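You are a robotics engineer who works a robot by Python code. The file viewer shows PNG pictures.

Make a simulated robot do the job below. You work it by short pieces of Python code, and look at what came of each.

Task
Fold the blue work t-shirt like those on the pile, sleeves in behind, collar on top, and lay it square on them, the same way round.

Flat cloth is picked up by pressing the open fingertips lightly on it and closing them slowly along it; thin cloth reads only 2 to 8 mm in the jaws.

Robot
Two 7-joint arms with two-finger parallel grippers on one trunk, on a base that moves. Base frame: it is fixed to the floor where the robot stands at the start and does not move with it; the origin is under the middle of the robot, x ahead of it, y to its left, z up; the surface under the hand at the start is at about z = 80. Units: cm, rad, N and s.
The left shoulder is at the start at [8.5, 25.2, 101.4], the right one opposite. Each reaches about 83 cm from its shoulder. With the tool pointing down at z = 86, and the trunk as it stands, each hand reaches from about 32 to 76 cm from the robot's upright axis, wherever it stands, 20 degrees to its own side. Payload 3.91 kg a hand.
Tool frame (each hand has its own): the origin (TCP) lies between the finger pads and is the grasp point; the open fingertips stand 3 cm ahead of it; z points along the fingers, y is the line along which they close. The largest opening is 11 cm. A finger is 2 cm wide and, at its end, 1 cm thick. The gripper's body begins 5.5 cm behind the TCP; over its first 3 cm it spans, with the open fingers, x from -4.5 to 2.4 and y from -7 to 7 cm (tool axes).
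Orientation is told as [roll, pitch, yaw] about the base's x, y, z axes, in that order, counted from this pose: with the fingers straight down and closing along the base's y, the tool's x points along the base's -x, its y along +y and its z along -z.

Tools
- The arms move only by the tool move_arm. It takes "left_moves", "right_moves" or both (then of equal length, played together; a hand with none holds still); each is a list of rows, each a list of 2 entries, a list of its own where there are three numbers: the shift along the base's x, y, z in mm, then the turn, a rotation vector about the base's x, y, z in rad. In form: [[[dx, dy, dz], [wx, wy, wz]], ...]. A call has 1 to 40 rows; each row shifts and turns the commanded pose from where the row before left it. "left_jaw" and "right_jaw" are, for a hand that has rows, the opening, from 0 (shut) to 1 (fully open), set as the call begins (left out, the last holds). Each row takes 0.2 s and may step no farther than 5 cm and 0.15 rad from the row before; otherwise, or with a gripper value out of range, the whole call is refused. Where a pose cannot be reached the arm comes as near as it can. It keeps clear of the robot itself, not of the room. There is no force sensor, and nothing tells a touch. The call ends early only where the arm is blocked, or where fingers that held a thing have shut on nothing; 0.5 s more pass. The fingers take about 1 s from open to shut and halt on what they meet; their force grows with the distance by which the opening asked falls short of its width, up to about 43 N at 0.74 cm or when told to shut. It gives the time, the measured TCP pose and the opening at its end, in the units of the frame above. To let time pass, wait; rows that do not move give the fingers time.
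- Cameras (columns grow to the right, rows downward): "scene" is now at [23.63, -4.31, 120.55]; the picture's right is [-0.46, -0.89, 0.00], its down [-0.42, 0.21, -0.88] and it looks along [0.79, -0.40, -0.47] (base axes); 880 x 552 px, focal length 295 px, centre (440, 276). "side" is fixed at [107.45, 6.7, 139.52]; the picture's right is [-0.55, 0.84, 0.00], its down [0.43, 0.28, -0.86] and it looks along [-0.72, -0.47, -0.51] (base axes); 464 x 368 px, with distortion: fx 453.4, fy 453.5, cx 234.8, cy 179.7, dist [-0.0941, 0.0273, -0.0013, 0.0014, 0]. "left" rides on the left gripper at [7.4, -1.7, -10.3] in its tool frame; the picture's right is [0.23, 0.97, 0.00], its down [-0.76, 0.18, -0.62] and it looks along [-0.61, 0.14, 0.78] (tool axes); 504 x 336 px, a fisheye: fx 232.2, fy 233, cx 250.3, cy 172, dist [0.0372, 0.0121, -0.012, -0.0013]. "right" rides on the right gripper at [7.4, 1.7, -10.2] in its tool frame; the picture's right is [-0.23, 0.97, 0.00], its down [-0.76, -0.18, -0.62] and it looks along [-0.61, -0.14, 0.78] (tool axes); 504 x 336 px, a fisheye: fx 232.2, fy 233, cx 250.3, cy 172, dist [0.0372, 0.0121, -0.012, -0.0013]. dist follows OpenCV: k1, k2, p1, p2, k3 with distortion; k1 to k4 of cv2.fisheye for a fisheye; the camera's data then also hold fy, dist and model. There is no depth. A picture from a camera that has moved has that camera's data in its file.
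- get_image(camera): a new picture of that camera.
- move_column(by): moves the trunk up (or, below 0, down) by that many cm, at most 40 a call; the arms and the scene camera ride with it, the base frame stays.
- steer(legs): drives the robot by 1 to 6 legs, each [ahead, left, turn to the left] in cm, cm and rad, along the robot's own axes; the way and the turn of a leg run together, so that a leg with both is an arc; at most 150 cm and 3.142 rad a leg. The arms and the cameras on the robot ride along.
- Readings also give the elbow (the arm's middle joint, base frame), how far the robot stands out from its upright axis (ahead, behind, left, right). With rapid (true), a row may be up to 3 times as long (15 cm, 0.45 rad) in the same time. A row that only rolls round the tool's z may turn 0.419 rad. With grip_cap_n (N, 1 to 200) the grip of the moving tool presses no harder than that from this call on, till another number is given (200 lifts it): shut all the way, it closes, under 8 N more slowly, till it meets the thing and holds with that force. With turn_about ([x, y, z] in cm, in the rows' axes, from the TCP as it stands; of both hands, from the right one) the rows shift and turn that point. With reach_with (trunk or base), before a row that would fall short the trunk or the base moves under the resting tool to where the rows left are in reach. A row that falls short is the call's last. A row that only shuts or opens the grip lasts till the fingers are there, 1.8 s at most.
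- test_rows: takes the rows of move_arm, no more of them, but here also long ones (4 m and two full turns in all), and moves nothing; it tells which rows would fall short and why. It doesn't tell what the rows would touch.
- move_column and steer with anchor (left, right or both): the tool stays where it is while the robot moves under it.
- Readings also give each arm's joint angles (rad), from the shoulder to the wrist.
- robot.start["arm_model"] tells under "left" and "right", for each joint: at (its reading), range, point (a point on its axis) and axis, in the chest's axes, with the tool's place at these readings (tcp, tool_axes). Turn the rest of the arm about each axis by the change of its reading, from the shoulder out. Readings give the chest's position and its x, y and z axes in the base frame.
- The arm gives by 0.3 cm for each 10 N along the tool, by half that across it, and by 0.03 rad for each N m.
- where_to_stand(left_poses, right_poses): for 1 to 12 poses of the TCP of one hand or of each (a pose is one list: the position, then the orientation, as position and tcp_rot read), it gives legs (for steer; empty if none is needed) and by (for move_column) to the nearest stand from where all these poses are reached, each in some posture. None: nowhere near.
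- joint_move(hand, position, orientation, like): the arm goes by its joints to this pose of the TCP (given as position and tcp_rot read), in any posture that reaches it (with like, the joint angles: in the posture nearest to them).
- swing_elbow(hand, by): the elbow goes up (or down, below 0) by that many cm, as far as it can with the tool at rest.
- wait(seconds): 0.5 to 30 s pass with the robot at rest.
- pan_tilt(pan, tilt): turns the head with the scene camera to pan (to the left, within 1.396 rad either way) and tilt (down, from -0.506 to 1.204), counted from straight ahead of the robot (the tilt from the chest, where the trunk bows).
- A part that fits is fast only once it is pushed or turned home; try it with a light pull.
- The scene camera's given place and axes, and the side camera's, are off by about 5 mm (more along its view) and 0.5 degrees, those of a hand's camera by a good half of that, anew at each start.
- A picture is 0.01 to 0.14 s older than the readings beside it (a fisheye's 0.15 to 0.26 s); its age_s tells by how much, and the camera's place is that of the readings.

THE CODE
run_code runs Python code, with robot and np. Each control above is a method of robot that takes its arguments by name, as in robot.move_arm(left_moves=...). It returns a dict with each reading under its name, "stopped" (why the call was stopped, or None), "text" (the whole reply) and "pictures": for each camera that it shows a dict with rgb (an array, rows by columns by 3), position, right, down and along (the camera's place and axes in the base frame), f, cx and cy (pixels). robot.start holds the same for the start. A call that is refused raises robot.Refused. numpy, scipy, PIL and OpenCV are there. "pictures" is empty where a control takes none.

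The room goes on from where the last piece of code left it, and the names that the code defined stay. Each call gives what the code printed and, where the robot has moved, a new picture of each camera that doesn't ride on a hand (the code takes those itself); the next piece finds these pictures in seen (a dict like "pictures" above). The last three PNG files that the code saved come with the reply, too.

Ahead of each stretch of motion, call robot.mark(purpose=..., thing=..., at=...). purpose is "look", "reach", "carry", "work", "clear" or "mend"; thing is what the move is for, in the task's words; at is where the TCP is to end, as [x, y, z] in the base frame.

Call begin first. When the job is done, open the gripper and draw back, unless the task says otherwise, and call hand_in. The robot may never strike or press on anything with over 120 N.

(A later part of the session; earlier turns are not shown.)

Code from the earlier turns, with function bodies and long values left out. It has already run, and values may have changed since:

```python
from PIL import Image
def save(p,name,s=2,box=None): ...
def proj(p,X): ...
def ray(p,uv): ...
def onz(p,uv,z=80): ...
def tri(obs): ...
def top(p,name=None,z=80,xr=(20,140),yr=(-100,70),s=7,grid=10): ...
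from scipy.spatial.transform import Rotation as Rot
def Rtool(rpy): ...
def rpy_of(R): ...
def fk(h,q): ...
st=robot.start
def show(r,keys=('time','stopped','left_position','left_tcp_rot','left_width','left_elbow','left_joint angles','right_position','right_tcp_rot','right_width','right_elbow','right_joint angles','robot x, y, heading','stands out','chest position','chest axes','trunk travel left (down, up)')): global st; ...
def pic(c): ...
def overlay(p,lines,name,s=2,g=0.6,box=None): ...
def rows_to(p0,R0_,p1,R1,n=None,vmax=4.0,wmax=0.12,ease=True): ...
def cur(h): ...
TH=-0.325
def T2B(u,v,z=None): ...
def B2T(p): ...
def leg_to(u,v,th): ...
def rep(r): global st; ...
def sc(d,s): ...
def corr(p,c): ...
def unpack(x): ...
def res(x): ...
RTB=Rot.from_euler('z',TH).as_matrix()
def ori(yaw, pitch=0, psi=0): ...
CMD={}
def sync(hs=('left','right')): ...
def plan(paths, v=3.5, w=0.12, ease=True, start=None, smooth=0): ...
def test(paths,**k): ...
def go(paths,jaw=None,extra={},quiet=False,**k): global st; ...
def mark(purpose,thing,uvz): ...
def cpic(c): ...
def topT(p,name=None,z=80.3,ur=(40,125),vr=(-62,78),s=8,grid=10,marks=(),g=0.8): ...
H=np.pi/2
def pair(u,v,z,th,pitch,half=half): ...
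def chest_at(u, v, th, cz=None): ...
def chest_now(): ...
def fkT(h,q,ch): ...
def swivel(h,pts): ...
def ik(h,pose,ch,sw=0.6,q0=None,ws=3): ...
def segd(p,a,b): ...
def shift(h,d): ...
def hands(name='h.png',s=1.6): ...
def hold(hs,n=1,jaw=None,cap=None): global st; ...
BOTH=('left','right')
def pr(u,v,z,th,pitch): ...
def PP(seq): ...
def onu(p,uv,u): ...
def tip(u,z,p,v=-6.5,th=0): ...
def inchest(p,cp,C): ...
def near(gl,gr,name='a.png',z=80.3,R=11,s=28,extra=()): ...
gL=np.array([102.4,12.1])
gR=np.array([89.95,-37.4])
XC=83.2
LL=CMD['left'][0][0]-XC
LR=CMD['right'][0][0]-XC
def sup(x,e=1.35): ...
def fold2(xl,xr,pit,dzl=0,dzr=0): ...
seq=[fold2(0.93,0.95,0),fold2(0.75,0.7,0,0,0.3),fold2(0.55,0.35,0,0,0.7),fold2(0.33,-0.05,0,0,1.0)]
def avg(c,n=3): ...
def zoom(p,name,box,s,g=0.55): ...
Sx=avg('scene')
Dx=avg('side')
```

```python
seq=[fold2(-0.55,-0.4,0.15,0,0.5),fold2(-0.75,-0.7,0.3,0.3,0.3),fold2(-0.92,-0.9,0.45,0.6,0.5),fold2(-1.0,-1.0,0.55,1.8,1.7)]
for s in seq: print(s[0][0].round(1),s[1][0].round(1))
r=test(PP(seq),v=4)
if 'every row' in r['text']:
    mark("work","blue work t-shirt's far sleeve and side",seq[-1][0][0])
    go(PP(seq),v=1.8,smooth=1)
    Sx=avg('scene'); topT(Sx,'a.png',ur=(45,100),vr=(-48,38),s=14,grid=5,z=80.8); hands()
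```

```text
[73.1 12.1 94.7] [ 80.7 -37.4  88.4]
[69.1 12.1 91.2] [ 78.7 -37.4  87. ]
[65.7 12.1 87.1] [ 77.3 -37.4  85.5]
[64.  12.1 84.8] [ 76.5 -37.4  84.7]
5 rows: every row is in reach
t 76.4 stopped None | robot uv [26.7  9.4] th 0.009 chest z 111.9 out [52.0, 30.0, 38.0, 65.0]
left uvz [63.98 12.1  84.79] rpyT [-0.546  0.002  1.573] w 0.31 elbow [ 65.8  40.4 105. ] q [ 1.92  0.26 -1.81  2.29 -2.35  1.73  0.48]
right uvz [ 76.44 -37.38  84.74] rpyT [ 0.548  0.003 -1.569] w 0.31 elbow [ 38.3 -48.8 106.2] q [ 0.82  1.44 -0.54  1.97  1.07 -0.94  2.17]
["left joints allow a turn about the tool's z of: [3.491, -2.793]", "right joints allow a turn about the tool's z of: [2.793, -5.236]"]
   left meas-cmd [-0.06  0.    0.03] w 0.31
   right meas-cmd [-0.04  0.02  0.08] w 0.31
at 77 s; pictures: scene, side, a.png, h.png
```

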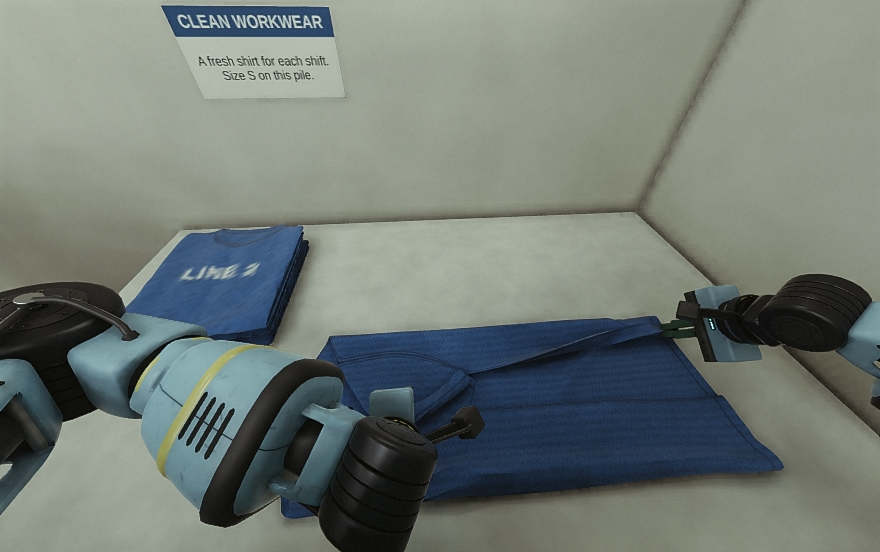

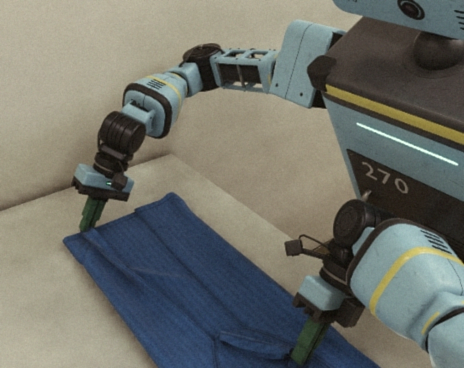

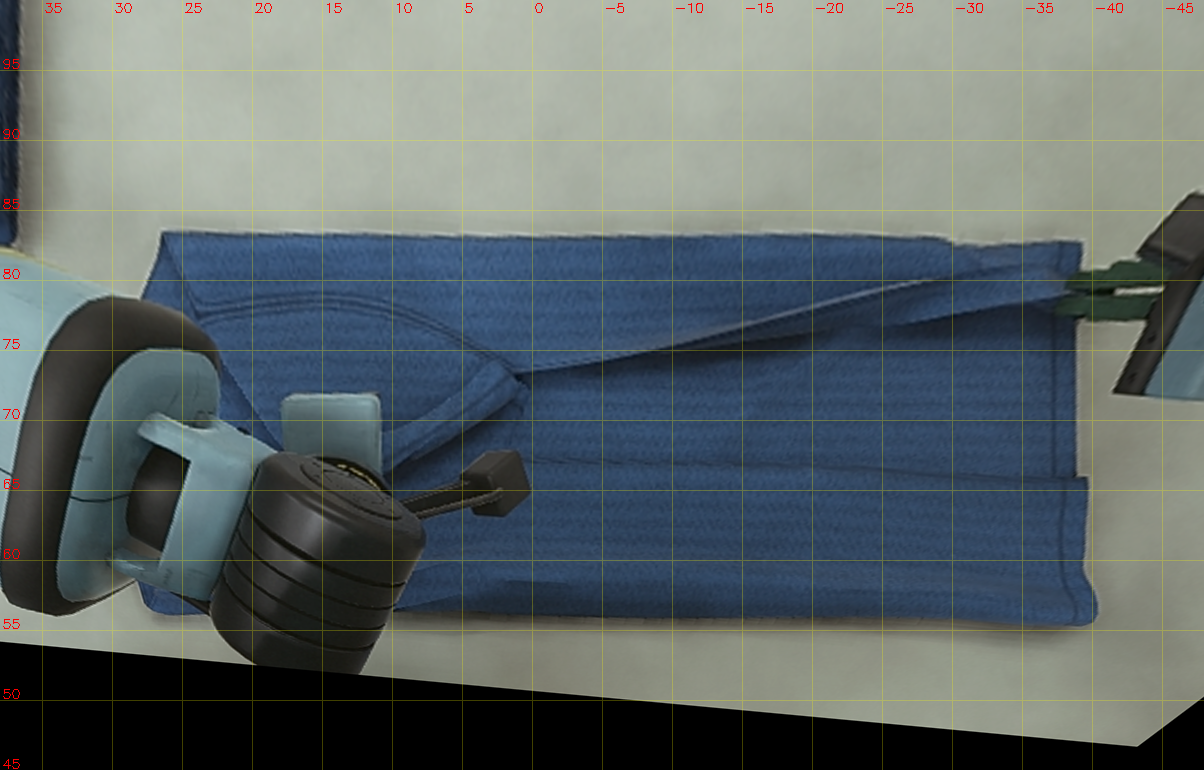

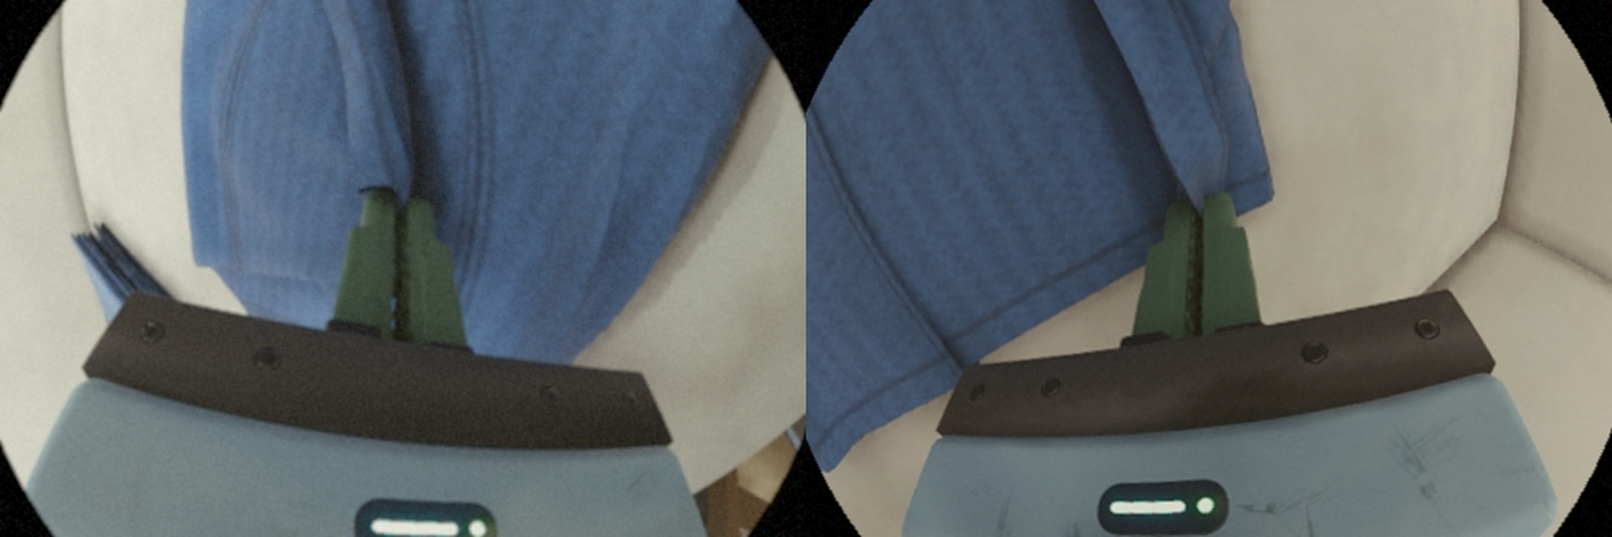

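```python
def tp(u,v,z,R): return (np.array([u,v,z])-3*R[:,2],R)
p={'left':[tp(63.5,12.1,82.2,ori(H,0.45)),tp(60,12.1,82.2,ori(H,0.3)),tp(59.5,13,86,ori(H,0.2)),tp(66,18,94,ori(H-0.4,0.1))],
   'right':[tp(76,-37.4,82.0,ori(-H,0.45)),tp(72.5,-37.4,81.9,ori(-H,0.3)),tp(71.5,-36,86,ori(-H,0.2)),tp(69,-29,94,ori(-H+0.4,0.1))]}
r=test(p,v=4)
if 'every row' in r['text']:
    mark("clear","blue work t-shirt",[66,18,97])
    hold(BOTH,1,jaw=0.2)
    go(p,v=2.0,smooth=1)
    Sx=avg('scene'); topT(Sx,'a.png',ur=(45,100),vr=(-48,38),s=14,grid=5,z=80.8); hands(); zoom(avg('side'),'b.png',(40,170,400,368),4)
```

```text
6 rows: every row is in reach
t 82.0 None [(2.21, array([-0.07,  0.02,  0.02])), (2.21, array([-0.04,  0.01,  0.08]))]
t 85.1 stopped None | robot uv [26.7  9.4] th 0.009 chest z 111.92 out [47.0, 30.0, 46.0, 64.0]
left uvz [65.69 18.04 97.02] rpyT [-0.095 -0.033  1.179] w 2.21 elbow [ 63.7  48.7 111.2] q [ 2.07  0.52 -1.4   2.19 -1.58  1.72 -0.31]
right uvz [ 68.63 -29.02  96.95] rpyT [ 0.092 -0.04  -1.171] w 2.21 elbow [ 44.3 -47.2 105. ] q [ 1.33  1.26 -0.55  2.15  1.48 -1.86  1.93]
["left joints allow a turn about the tool's z of: [2.618, -3.316]", "right joints allow a turn about the tool's z of: [1.047, -4.887]"]
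   left meas-cmd [-0.01  0.04  0.03] w 2.21
   right meas-cmd [-0.07 -0.02 -0.04] w 2.21
at 85 s; pictures: scene, side, a.png, h.png, b.png
```

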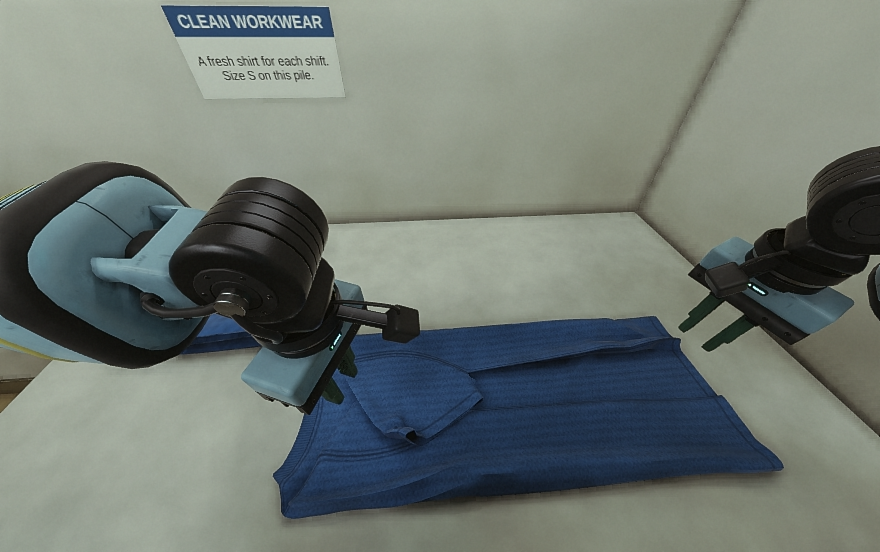

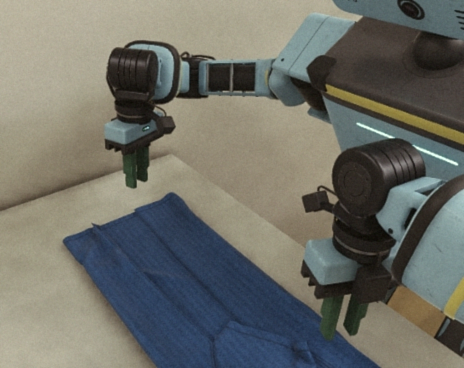

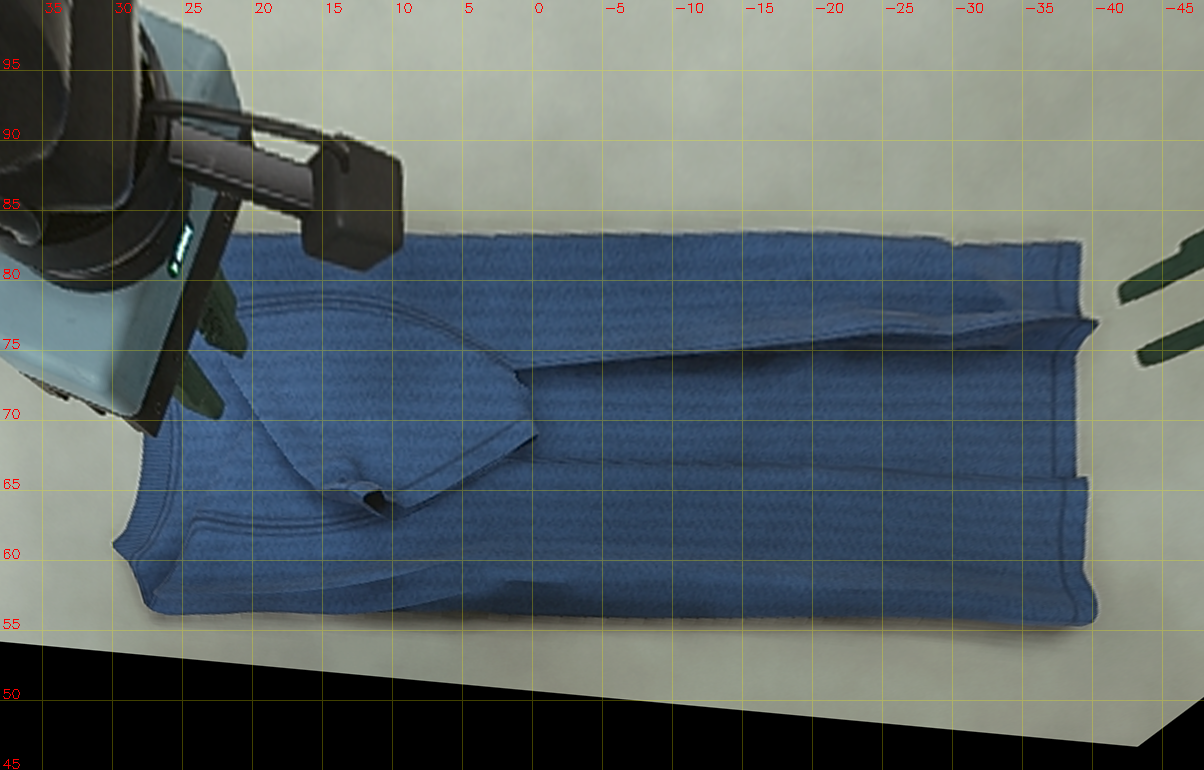

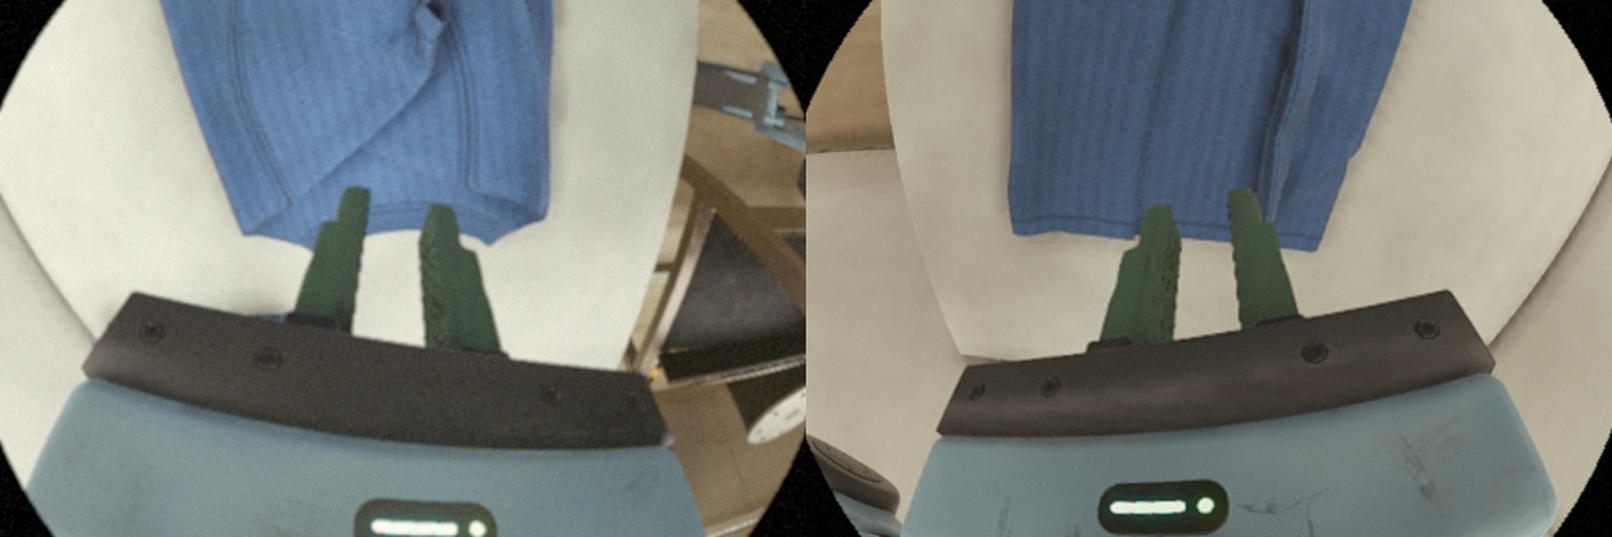

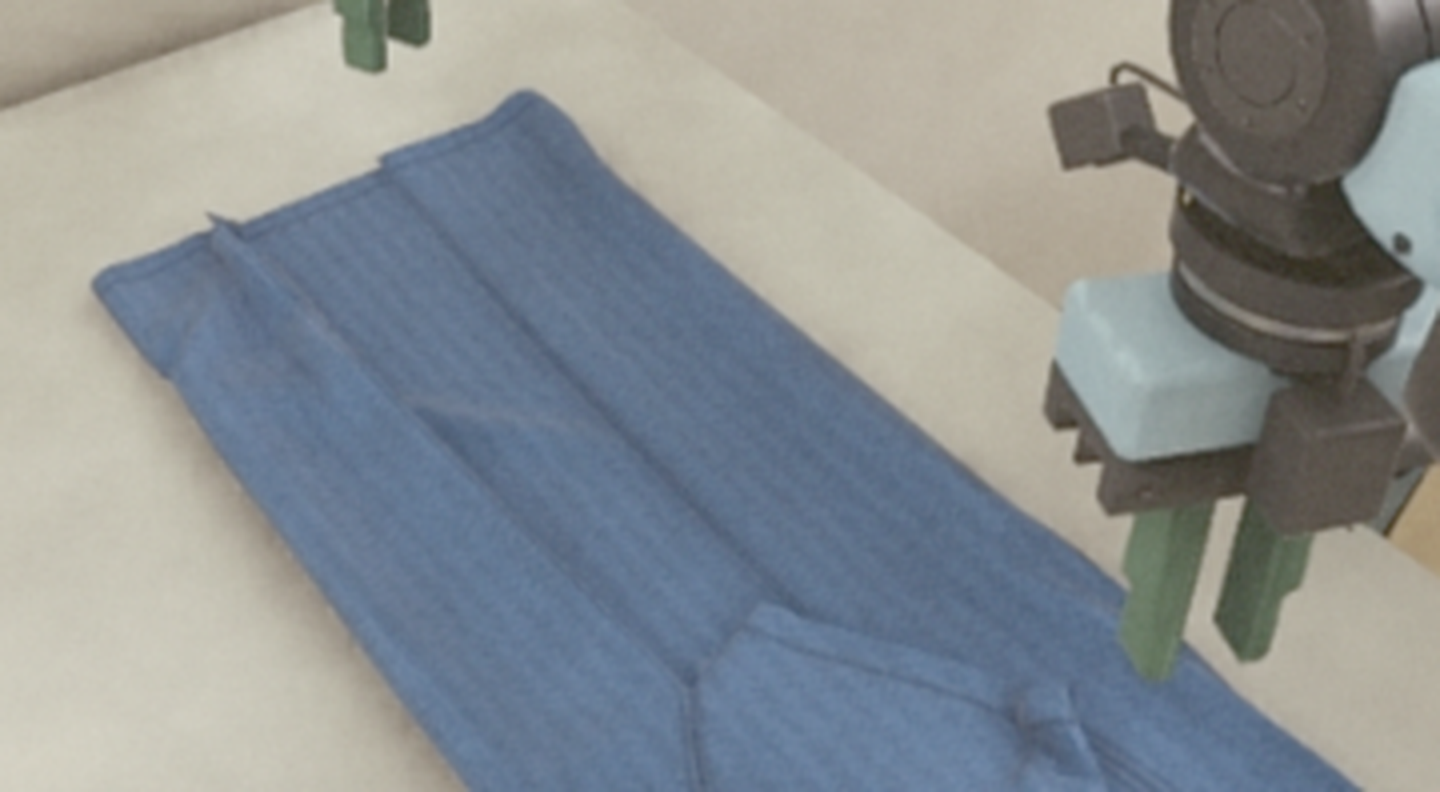

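```python
Lx=avg('left'); Rx=avg('right'); Dx=avg('side')
a=[np.array(Image.fromarray((255*(p['rgb']/255.)**0.6).astype(np.uint8)).crop(b).resize((600,450),Image.LANCZOS)) for p,b in[(Sx,(370,405,450,465)),(Lx,(210,0,330,90)),(Dx,(275,323,335,368)),(Sx,(590,305,690,380)),(Rx,(230,50,370,155)),(Dx,(60,205,140,265))]]
Image.fromarray(np.vstack([np.hstack(a[:3]),np.hstack(a[3:])])).save('a.png')
X,e=tri([(Sx,(679.5,339)),(Dx,(92,223))]); print(B2T(X),e)
```

```text
[ 75.9559462  -38.62750862  82.45193744] [array([ 0.3, -0.2]), array([0.2, 0.2])]
at 85 s; pictures: a.png
```

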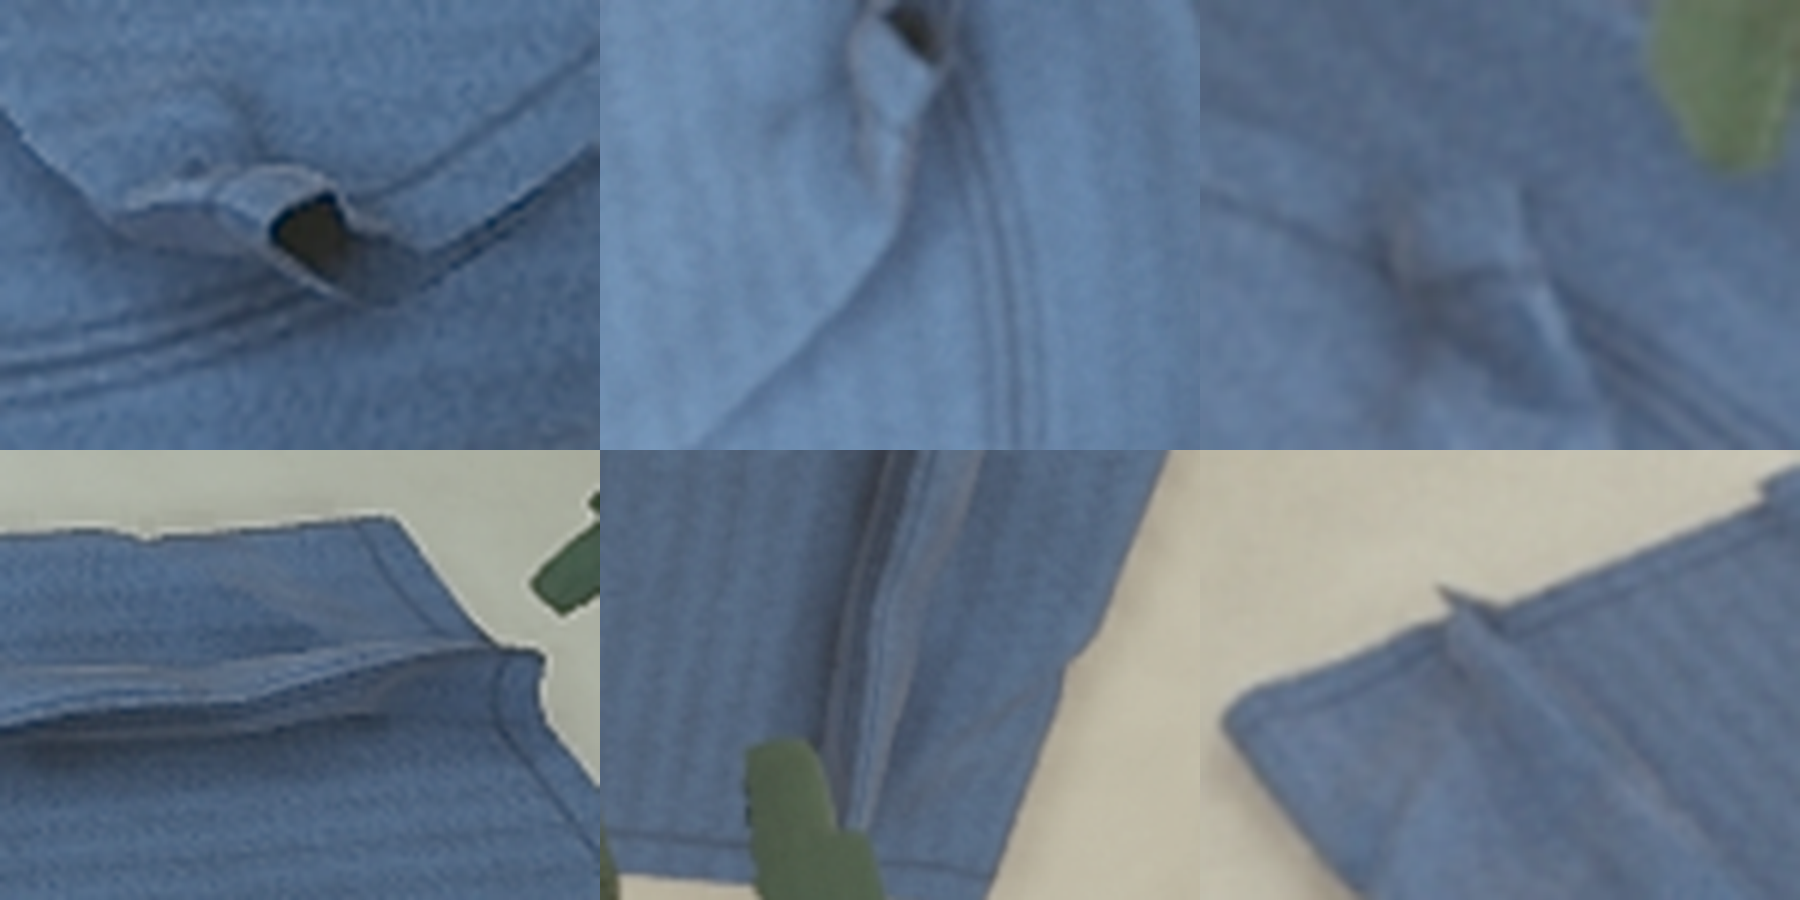

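```python
def stance():
    x,y,h=st['robot x, y, heading']; uv=B2T([x,y]); return (uv[0],uv[1],h-TH)
def virt(pose,sA,sB=None):
    # pose seen from stance sA -> same body-relative pose at stance sB (default: now)
    sB=sB or stance(); Rz=Rot.from_euler('z',sB[2]-sA[2]).as_matrix()
    return (Rz@(np.array(pose[0],float)-[sA[0],sA[1],0])+[sB[0],sB[1],0], Rz@pose[1])
def two(v,z,R=None,uf=80,un=58.5):
    R=ori(0) if R is None else R
    return ((np.array([uf,v,z])-3*R[:,2],R),(np.array([un,v,z])-3*R[:,2],R))
def vseq(items): return [(virt(p[0],s),virt(p[1],s)) for p,s in items]
def lerp(a,b,t): return tuple(np.array(a)*(1-t)+np.array(b)*t)
for sA,sB in [((24,1,-0.75),(25,11,0.0)),((25,0,-0.7),(24,8,0.0)),((25,0,-0.7),(22,8,0.1))]:
    items=[(two(-36,90),sA),(two(-36,80.5),sA),(two(-22,96),sA),(two(-10,106),sA),(two(-10,106),lerp(sA,sB,0.5)),(two(-10,106),sB),(two(2,106),sB),(two(14,95),sB),(two(26,83,ori(0,0.3,-H)),sB),(two(-4,81),sB)]
    print(sA,sB); 
    rows,_=plan(PP(vseq(items)),v=14,w=0.5,ease=False); test(PP(vseq(items)))
```

```text
(24, 1, -0.75) (25, 11, 0.0)
17 rows: left hand would fall short: row 11, 12, 17 (row 11: the arm would meet the robot's body; short by 8.9 cm and 0.14 rad; no clear posture reaches the last pose from here; it does with the base 10.0 cm ahead and 0.0 to the left; it does with the tool turned by [-0.087, -0.244, 0.0] rad about the base axes; with reach_with the robot looks for a place from which the rows are in reach)
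(25, 0, -0.7) (24, 8, 0.0)
16 rows: left hand would fall short: row 10, 11 (row 10: the arm would meet the robot's body; short by 3.5 cm and 0.052 rad; another posture of the arm reaches the last pose; with reach_with the robot looks for a place from which the rows are in reach)
right hand would fall short: row 14 (row 14: the arm would meet the robot's body; short by 5.5 cm and 0.087 rad; another posture of the arm reaches the last pose; with reach_with the robot looks for a place from which the rows are in reach)
(25, 0, -0.7) (22, 8, 0.1)
17 rows: left hand would fall short: row 11, 12, 13, 17 (row 11: the arm would meet the robot's body; short by 12.6 cm and 0.192 rad; no clear posture reaches the last pose from here; it does with the base 7.1 cm ahead and -7.1 to the left; it does with the tool turned by [-0.209, -0.471, 0.0] rad about the base axes; with reach_with the robot looks for a place from which the rows are in reach)
at 85 s; pictures: scene, side
```

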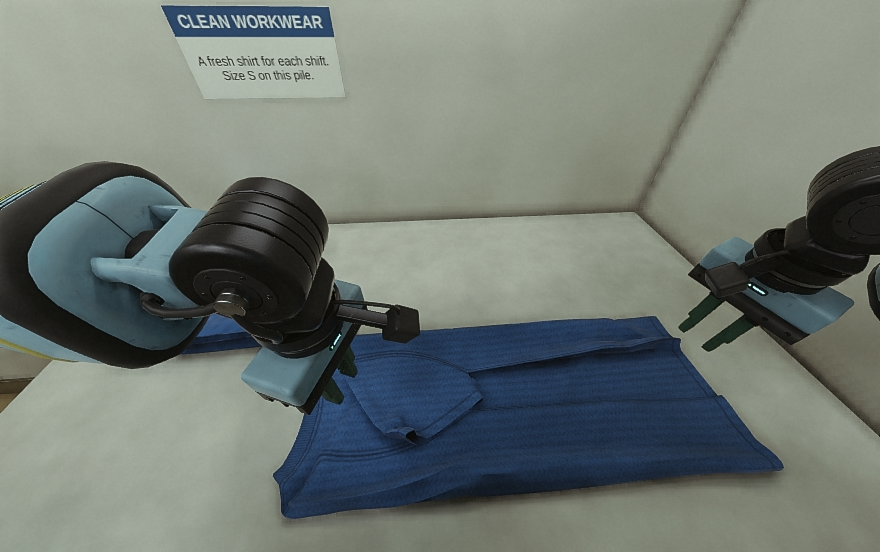

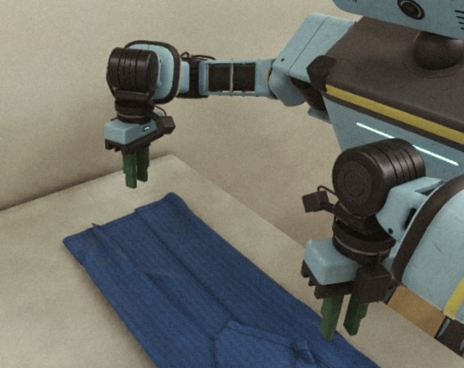

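```python
import re
def test1(seq,verbose=True):
    a={}
    for i,h in enumerate(BOTH):
        prev=CMD[h]; rows=[]
        for s in seq:
            p,R=s[i]; rows.append([(RTB@(p-prev[0])*10).tolist(),(RTB@Rot.from_matrix(R@prev[1].T).as_rotvec()).tolist()]); prev=(p,R)
        a[h+'_moves']=rows
    t=robot.test_rows(**a)['text']
    t=' | '.join(re.sub(r'; (no clear|another|the last|it does|with reach).*','',l) for l in t.split('\n'))
    if verbose: print('   ',t)
    return t
for sA,sB in [((25,0,-0.7),(26,10,0.0)),((25,0,-0.7),(24,10,0.0)),((25,0,-0.7),(24,12,-0.1)),((25,0,-0.7),(22,12,-0.1)),((25,0,-0.7),(28,8,0.1)),((25,0,-0.7),(22,10,0.0))]:
    items=[(two(-36,90),sA),(two(-36,80.5),sA),(two(-22,96),sA),(two(-10,106),sA),(two(2,106),sA),(two(2,106),lerp(sA,sB,0.5)),(two(2,106),sB),(two(14,95),sB),(two(26,83),sB),(two(26,83,ori(0,0.3,-H)),sB),(two(10,90),sB),(two(-4,81),sB)]
    print(sA,sB); test1(vseq(items))
```

```text
(25, 0, -0.7) (26, 10, 0.0)
    right hand would fall short: row 5, 6, 9, 10 (row 5: the arm would meet the robot's body; short by 12.0 cm and 0.0 rad
(25, 0, -0.7) (24, 10, 0.0)
    left hand would fall short: row 12 (row 12: the arm would meet the robot's body; short by 2.0 cm and 0.0 rad | right hand would fall short: row 5, 6, 9, 10 (row 5: the arm would meet the robot's body; short by 12.0 cm and 0.0 rad
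(25, 0, -0.7) (24, 12, -0.1)
    right hand would fall short: row 5, 6, 9, 10, 11 (row 5: the arm would meet the robot's body; short by 12.0 cm and 0.0 rad
(25, 0, -0.7) (22, 12, -0.1)
    left hand would fall short: row 12 (row 12: the arm would meet the robot's body; short by 0.7 cm and 0.0 rad | right hand would fall short: row 5, 6, 9, 10, 11 (row 5: the arm would meet the robot's body; short by 12.0 cm and 0.0 rad
(25, 0, -0.7) (28, 8, 0.1)
    left hand would fall short: row 12 (row 12: the arm would meet the robot's body; short by 2.1 cm and 0.0 rad | right hand would fall short: row 5, 6, 8, 9, 10, 11, 12 (row 5: the arm would meet the robot's body; short by 12.0 cm and 0.0 rad
(25, 0, -0.7) (22, 10, 0.0)
    left hand would fall short: row 7, 12 (row 7: the arm would meet the robot's body; short by 1.2 cm and 0.017 rad | right hand would fall short: row 5, 6, 9, 10 (row 5: the arm would meet the robot's body; short by 12.0 cm and 0.0 rad
at 85 s; pictures: scene, side
```

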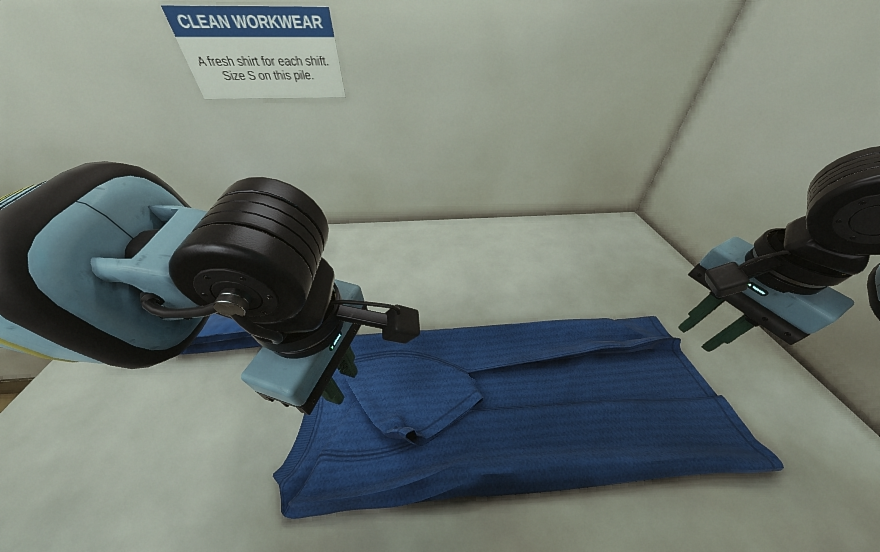

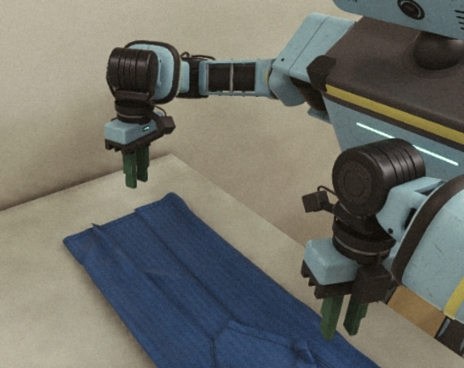

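```python
def P2(v,z,p=0,**k): return two(v,z,ori(0,p,-H),**k)
for sA in [(25,0,-0.7),(25,3,-0.7),(27,-2,-0.55),(27,2,-0.6),(26,6,-0.75),(29,-2,-0.5),(23,0,-0.6),(29,3,-0.55)]:
    items=[(x,sA) for x in [P2(-36,90),P2(-36,80.5),P2(-35,97,0.35),P2(-34,112,0.7),P2(-26,106,0.6),P2(-17,98,0.45),P2(-8,89,0.3),P2(-1,83,0.3),P2(-1,83,0),P2(3,85,0),P2(-15,92),P2(-32,81)]]
    print(sA); test1(vseq(items))
```

```text
(25, 0, -0.7)
    right hand would fall short: row 6, 7, 8, 9, 10, 11 (row 6: the arm would meet the robot's body; short by 6.4 cm and 0.087 rad
(25, 3, -0.7)
    right hand would fall short: row 7, 8, 9, 10, 11 (row 7: the arm would meet the robot's body; short by 10.3 cm and 0.122 rad
(27, -2, -0.55)
    right hand would fall short: row 7, 8, 9, 10, 11 (row 7: the arm would meet the robot's body; short by 12.1 cm and 0.157 rad
(27, 2, -0.6)
    right hand would fall short: row 7, 8, 9, 10 (row 7: the arm would meet the robot's body; short by 2.1 cm and 0.017 rad
(26, 6, -0.75)
    right hand would fall short: row 7, 8, 9, 10, 11 (row 7: the arm would meet the robot's body; short by 5.0 cm and 0.07 rad
(29, -2, -0.5)
    right hand would fall short: row 7, 8, 9, 10 (row 7: the arm would meet the robot's body; short by 8.9 cm and 0.105 rad
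(23, 0, -0.6)
    left hand would fall short: row 2 (row 2: the arm is stretched; short by 3.6 cm and 0.0 rad | right hand would fall short: row 6, 7, 8, 9, 10, 11 (row 6: the arm would meet the robot's body; short by 1.7 cm and 0.017 rad
(29, 3, -0.55)
    left hand would fall short: row 1, 2 (row 1: the arm would meet the robot's body; short by 1.4 cm and 0.035 rad | right hand would fall short: row 8 (row 8: the arm would meet the robot's body; short by 8.1 cm and 0.0 rad
at 85 s; pictures: scene, side
```

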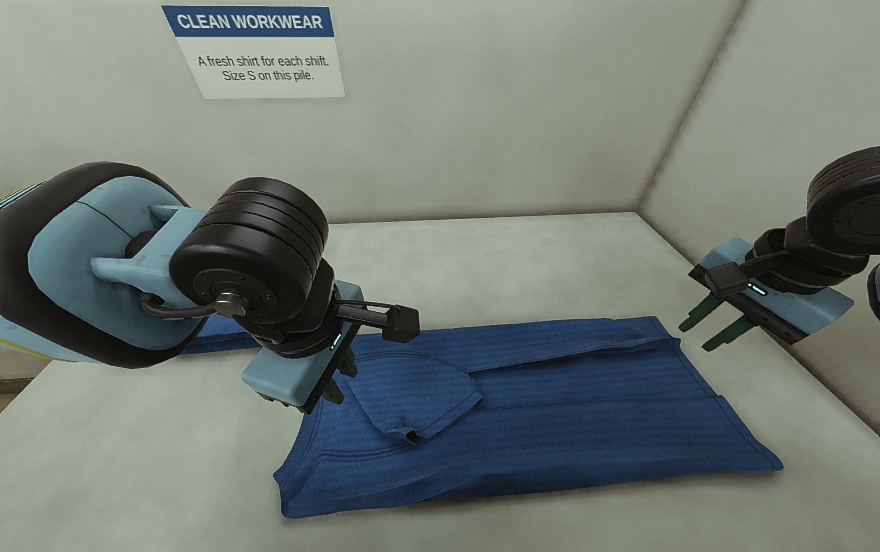

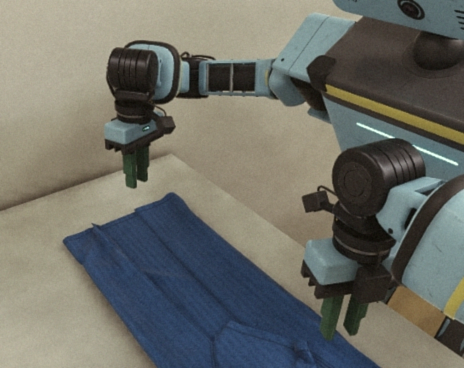

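```python
sA=(25,3,-0.7)
for sB in [(25,0,-0.15),(24,1,-0.15),(26,0,-0.1),(23,1,-0.2),(25,2,-0.2),(27,0,-0.1)]:
    items=[(x,sA) for x in [P2(-36,90),P2(-36,80.5),P2(-30,96,0.2),P2(-22,109,0.3),P2(-14,103,0.2)]]+[(P2(-14,103,0.2),lerp(sA,sB,0.5))]+[(x,sB) for x in [P2(-14,103,0.2),P2(-3,93,0.1),P2(6,84,0),P2(9,83,0),P2(12,83,0),P2(-5,92),P2(-17,81),P2(-20,81)]]
    print(sB); test1(vseq(items))
```

```text
(25, 0, -0.15)
    every row is in reach
(24, 1, -0.15)
    left hand would fall short: row 14 (row 14: the arm would meet the robot's body; short by 1.8 cm and 0.0 rad
(26, 0, -0.1)
    left hand would fall short: row 14 (row 14: the arm would meet the robot's body; short by 1.6 cm and 0.0 rad
(23, 1, -0.2)
    left hand would fall short: row 14 (row 14: the arm would meet the robot's body; short by 0.4 cm and 0.0 rad | right hand would fall short: row 11 (row 11: the arm would meet the robot's body; short by 1.0 cm and 0.0 rad
(25, 2, -0.2)
    every row is in reach
(27, 0, -0.1)
    left hand would fall short: row 14 (row 14: the arm would meet the robot's body; short by 1.0 cm and 0.0 rad
at 85 s; pictures: scene, side
```

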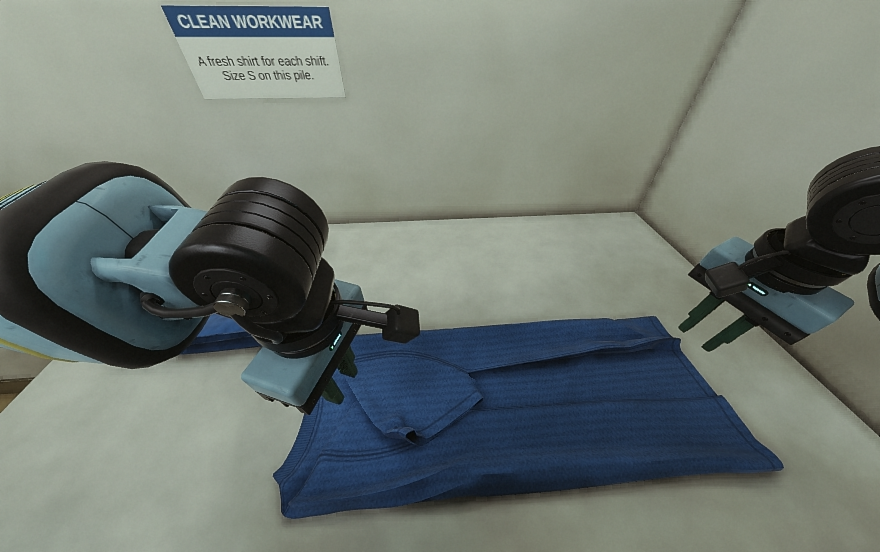

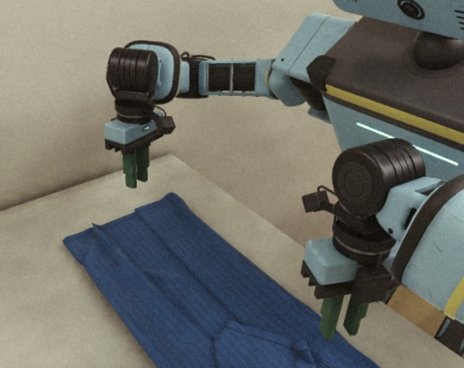

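```python
O=ori(0)
p={'left':[(np.array([70,12,88.]),O),(np.array([69,12,84.15]),O)],'right':[(np.array([79,-32.5,88.]),O),(np.array([79,-32.5,83.75]),O)]}
p2={'left':[(np.array([60.5,12,84.1]),O),(np.array([60,12,89.]),O)],'right':[(np.array([71,-32.5,83.6]),O),(np.array([69,-31,89.]),O)]}
r=test({h:p[h]+p2[h] for h in BOTH})
if 'every row' in r['text']:
    mark("work","blue work t-shirt's curled sleeve tip and side edge",[60.5,12,84.1])
    go(p,jaw={'left':0.12,'right':0.6},v=3,w=0.14,quiet=True)
    go(p2,v=1.5)
    Sx=avg('scene'); Lx=avg('left'); Rx=avg('right'); Dx=avg('side')
    topT(Sx,'a.png',ur=(45,100),vr=(-48,38),s=14,grid=5,z=80.8); hands(); zoom(Dx,'b.png',(40,170,400,368),4)
```

```text
4 rows: every row is in reach
   left meas-cmd [0.   0.03 0.01] w 1.29
   right meas-cmd [-0.06 -0.05 -0.04] w 6.64
t 90.9 stopped None | robot uv [26.7  9.4] th 0.009 chest z 111.82 out [47.0, 30.0, 39.0, 64.0]
left uvz [60.06 12.05 88.98] rpyT [ 0.     0.004 -0.   ] w 1.29 elbow [ 65.7  42.4 106.6] q [ 1.95  0.33 -1.55  2.19 -1.68  1.63 -1.29]
right uvz [ 68.94 -30.99  89.  ] rpyT [-0.     0.001  0.002] w 6.64 elbow [ 43.2 -47.4 104.1] q [ 1.24  1.29 -0.7   2.06  1.41 -1.72  0.66]
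["left joints allow a turn about the tool's z of: [1.571, -4.363]", "right joints allow a turn about the tool's z of: [2.269, -3.665]"]
   left meas-cmd [ 0.06  0.05 -0.02] w 1.29
   right meas-cmd [-0.06  0.01  0.  ] w 6.64
at 91 s; pictures: scene, side, a.png, h.png, b.png
```

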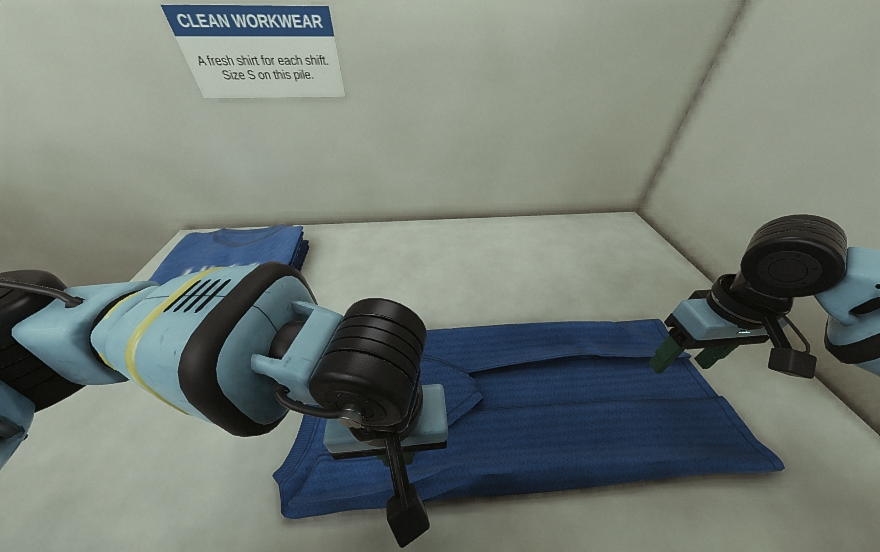

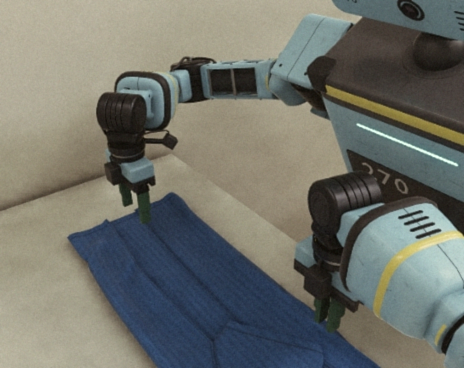

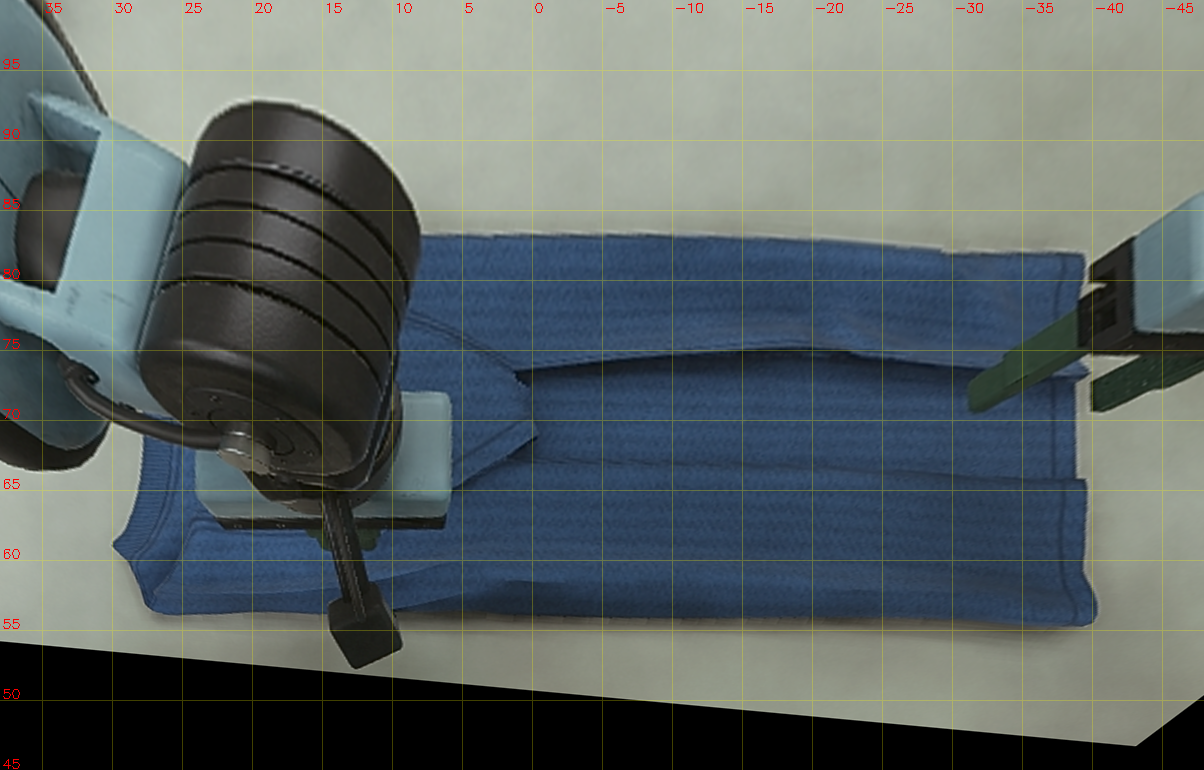

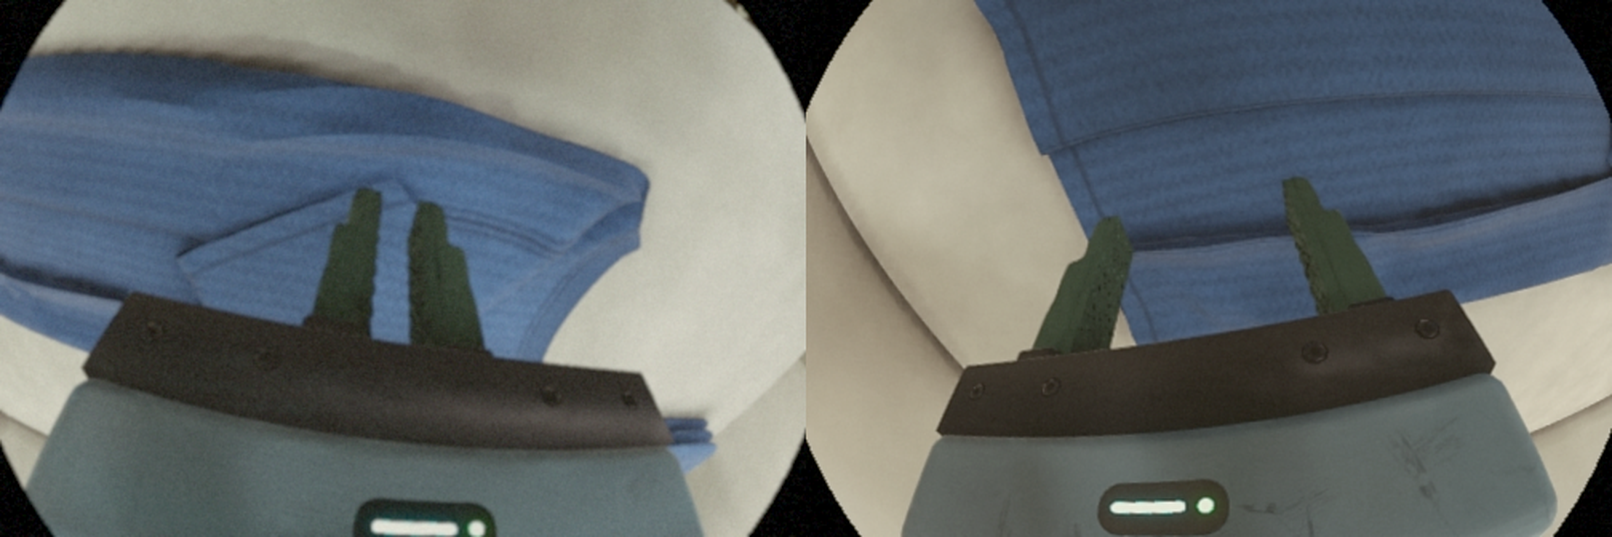

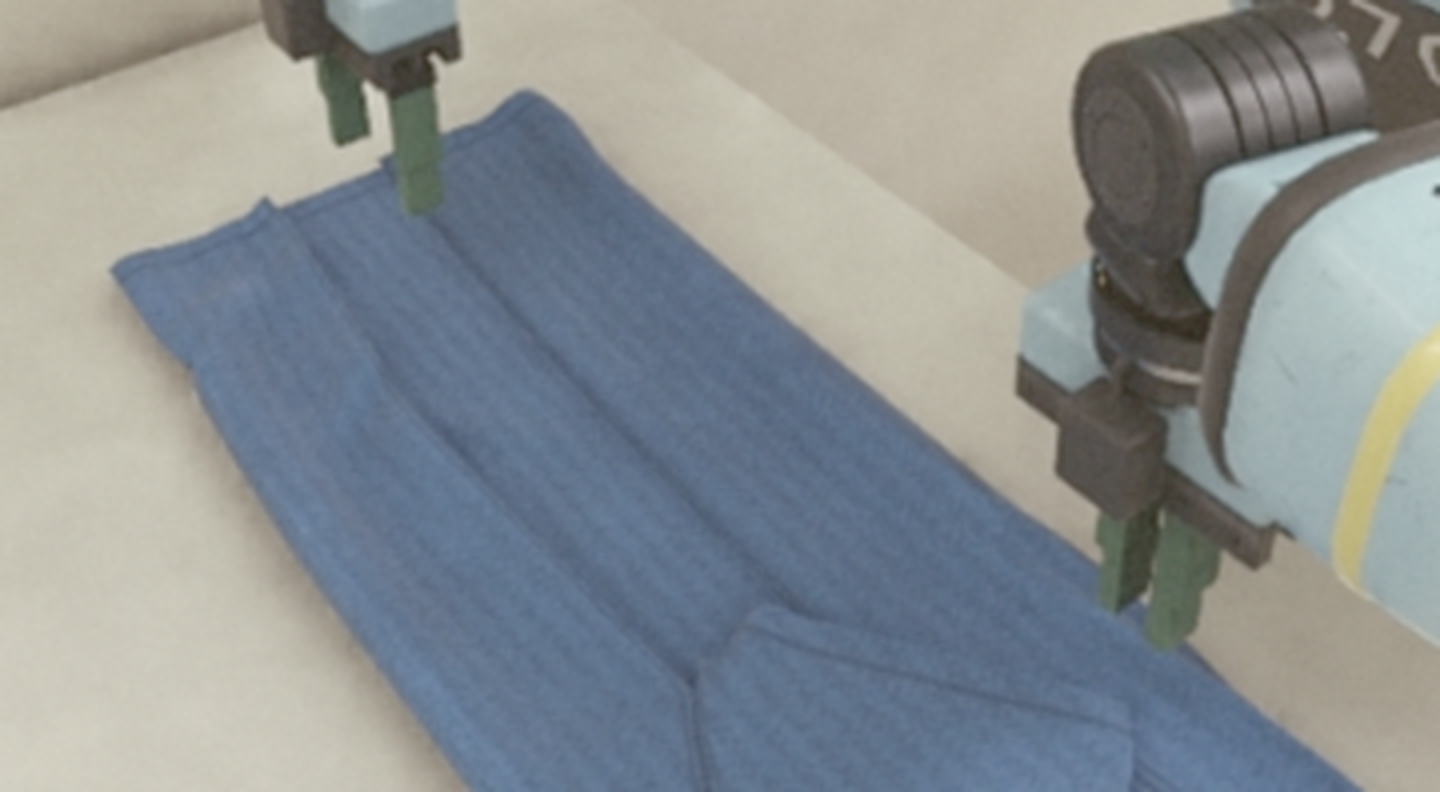

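```python
gL=np.array([79.2,-36.1]); gR=np.array([58.4,-36.1])
sA=(25,3,-0.7)
pl=virt((np.r_[gL+[-1,2],93],O),sA); prr=virt((np.r_[gR+[-1,2],93],O),sA)
p={'left':[pl],'right':[prr]}; print(pl[0],prr[0])
p={'left':[(np.array([76,18,93.]),ori(0.35)),pl],'right':[(np.array([70,-18,93.]),ori(0.35)),prr]}
r=test(p)
if 'every row' in r['text']:
    mark("reach","blue work t-shirt's hem",[*gL,86])
    go(p,jaw={'left':0.38,'right':0.38},v=4,smooth=1)
    rep(robot.steer(legs=[leg_to(*sA)])); sync()
    test({'left':[(np.r_[gL,86],O),(np.r_[gL,83.2],O)],'right':[(np.r_[gR,86],O),(np.r_[gR,83.1],O)]})
    near(gL,gR,z=80.6)
```

```text
[91.22199373 15.90277531 93.        ] [75.43451646  2.36041358 93.        ]
3 rows: every row is in reach
t 93.8 stopped None | robot uv [26.7  9.4] th 0.009 chest z 111.99 out [70.0, 30.0, 33.0, 42.0]
left uvz [91.24 15.89 92.99] rpyT [0.002 0.004 0.714] w 4.2 elbow [ 66.9  34.8 110.6] q [ 2.05  0.09 -1.48  0.86 -1.65  1.63 -1.67]
right uvz [75.38  2.35 92.99] rpyT [0.003 0.002 0.706] w 4.14 elbow [ 65.3 -26.3 106.6] q [ 1.92  0.41 -1.34  1.76  1.46 -1.76  0.62]
["left joints allow a turn about the tool's z of: [1.222, -4.712]", "right joints allow a turn about the tool's z of: [2.443, -3.491]"]
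   left meas-cmd [ 0.02 -0.02 -0.01] w 4.2
   right meas-cmd [-0.06 -0.01 -0.01] w 4.14
t 96.1 stopped None | robot uv [24.9  3. ] th -0.697 chest z 112.01 out [70.0, 30.0, 33.0, 42.0]
left uvz [ 78.84 -33.67  93.01] rpyT [0.    0.002 0.011] w 4.2 elbow [ 72.4  -3.6 110.5] q [ 2.05  0.1  -1.48  0.86 -1.65  1.63 -1.67]
right uvz [ 57.92 -33.81  93.  ] rpyT [0.004 0.    0.004] w 4.14 elbow [ 31.7 -49.4 106.6] q [ 1.92  0.41 -1.34  1.76  1.46 -1.76  0.62]
1 rows: every row is in reach
at 96 s; pictures: scene, side, a.png
```

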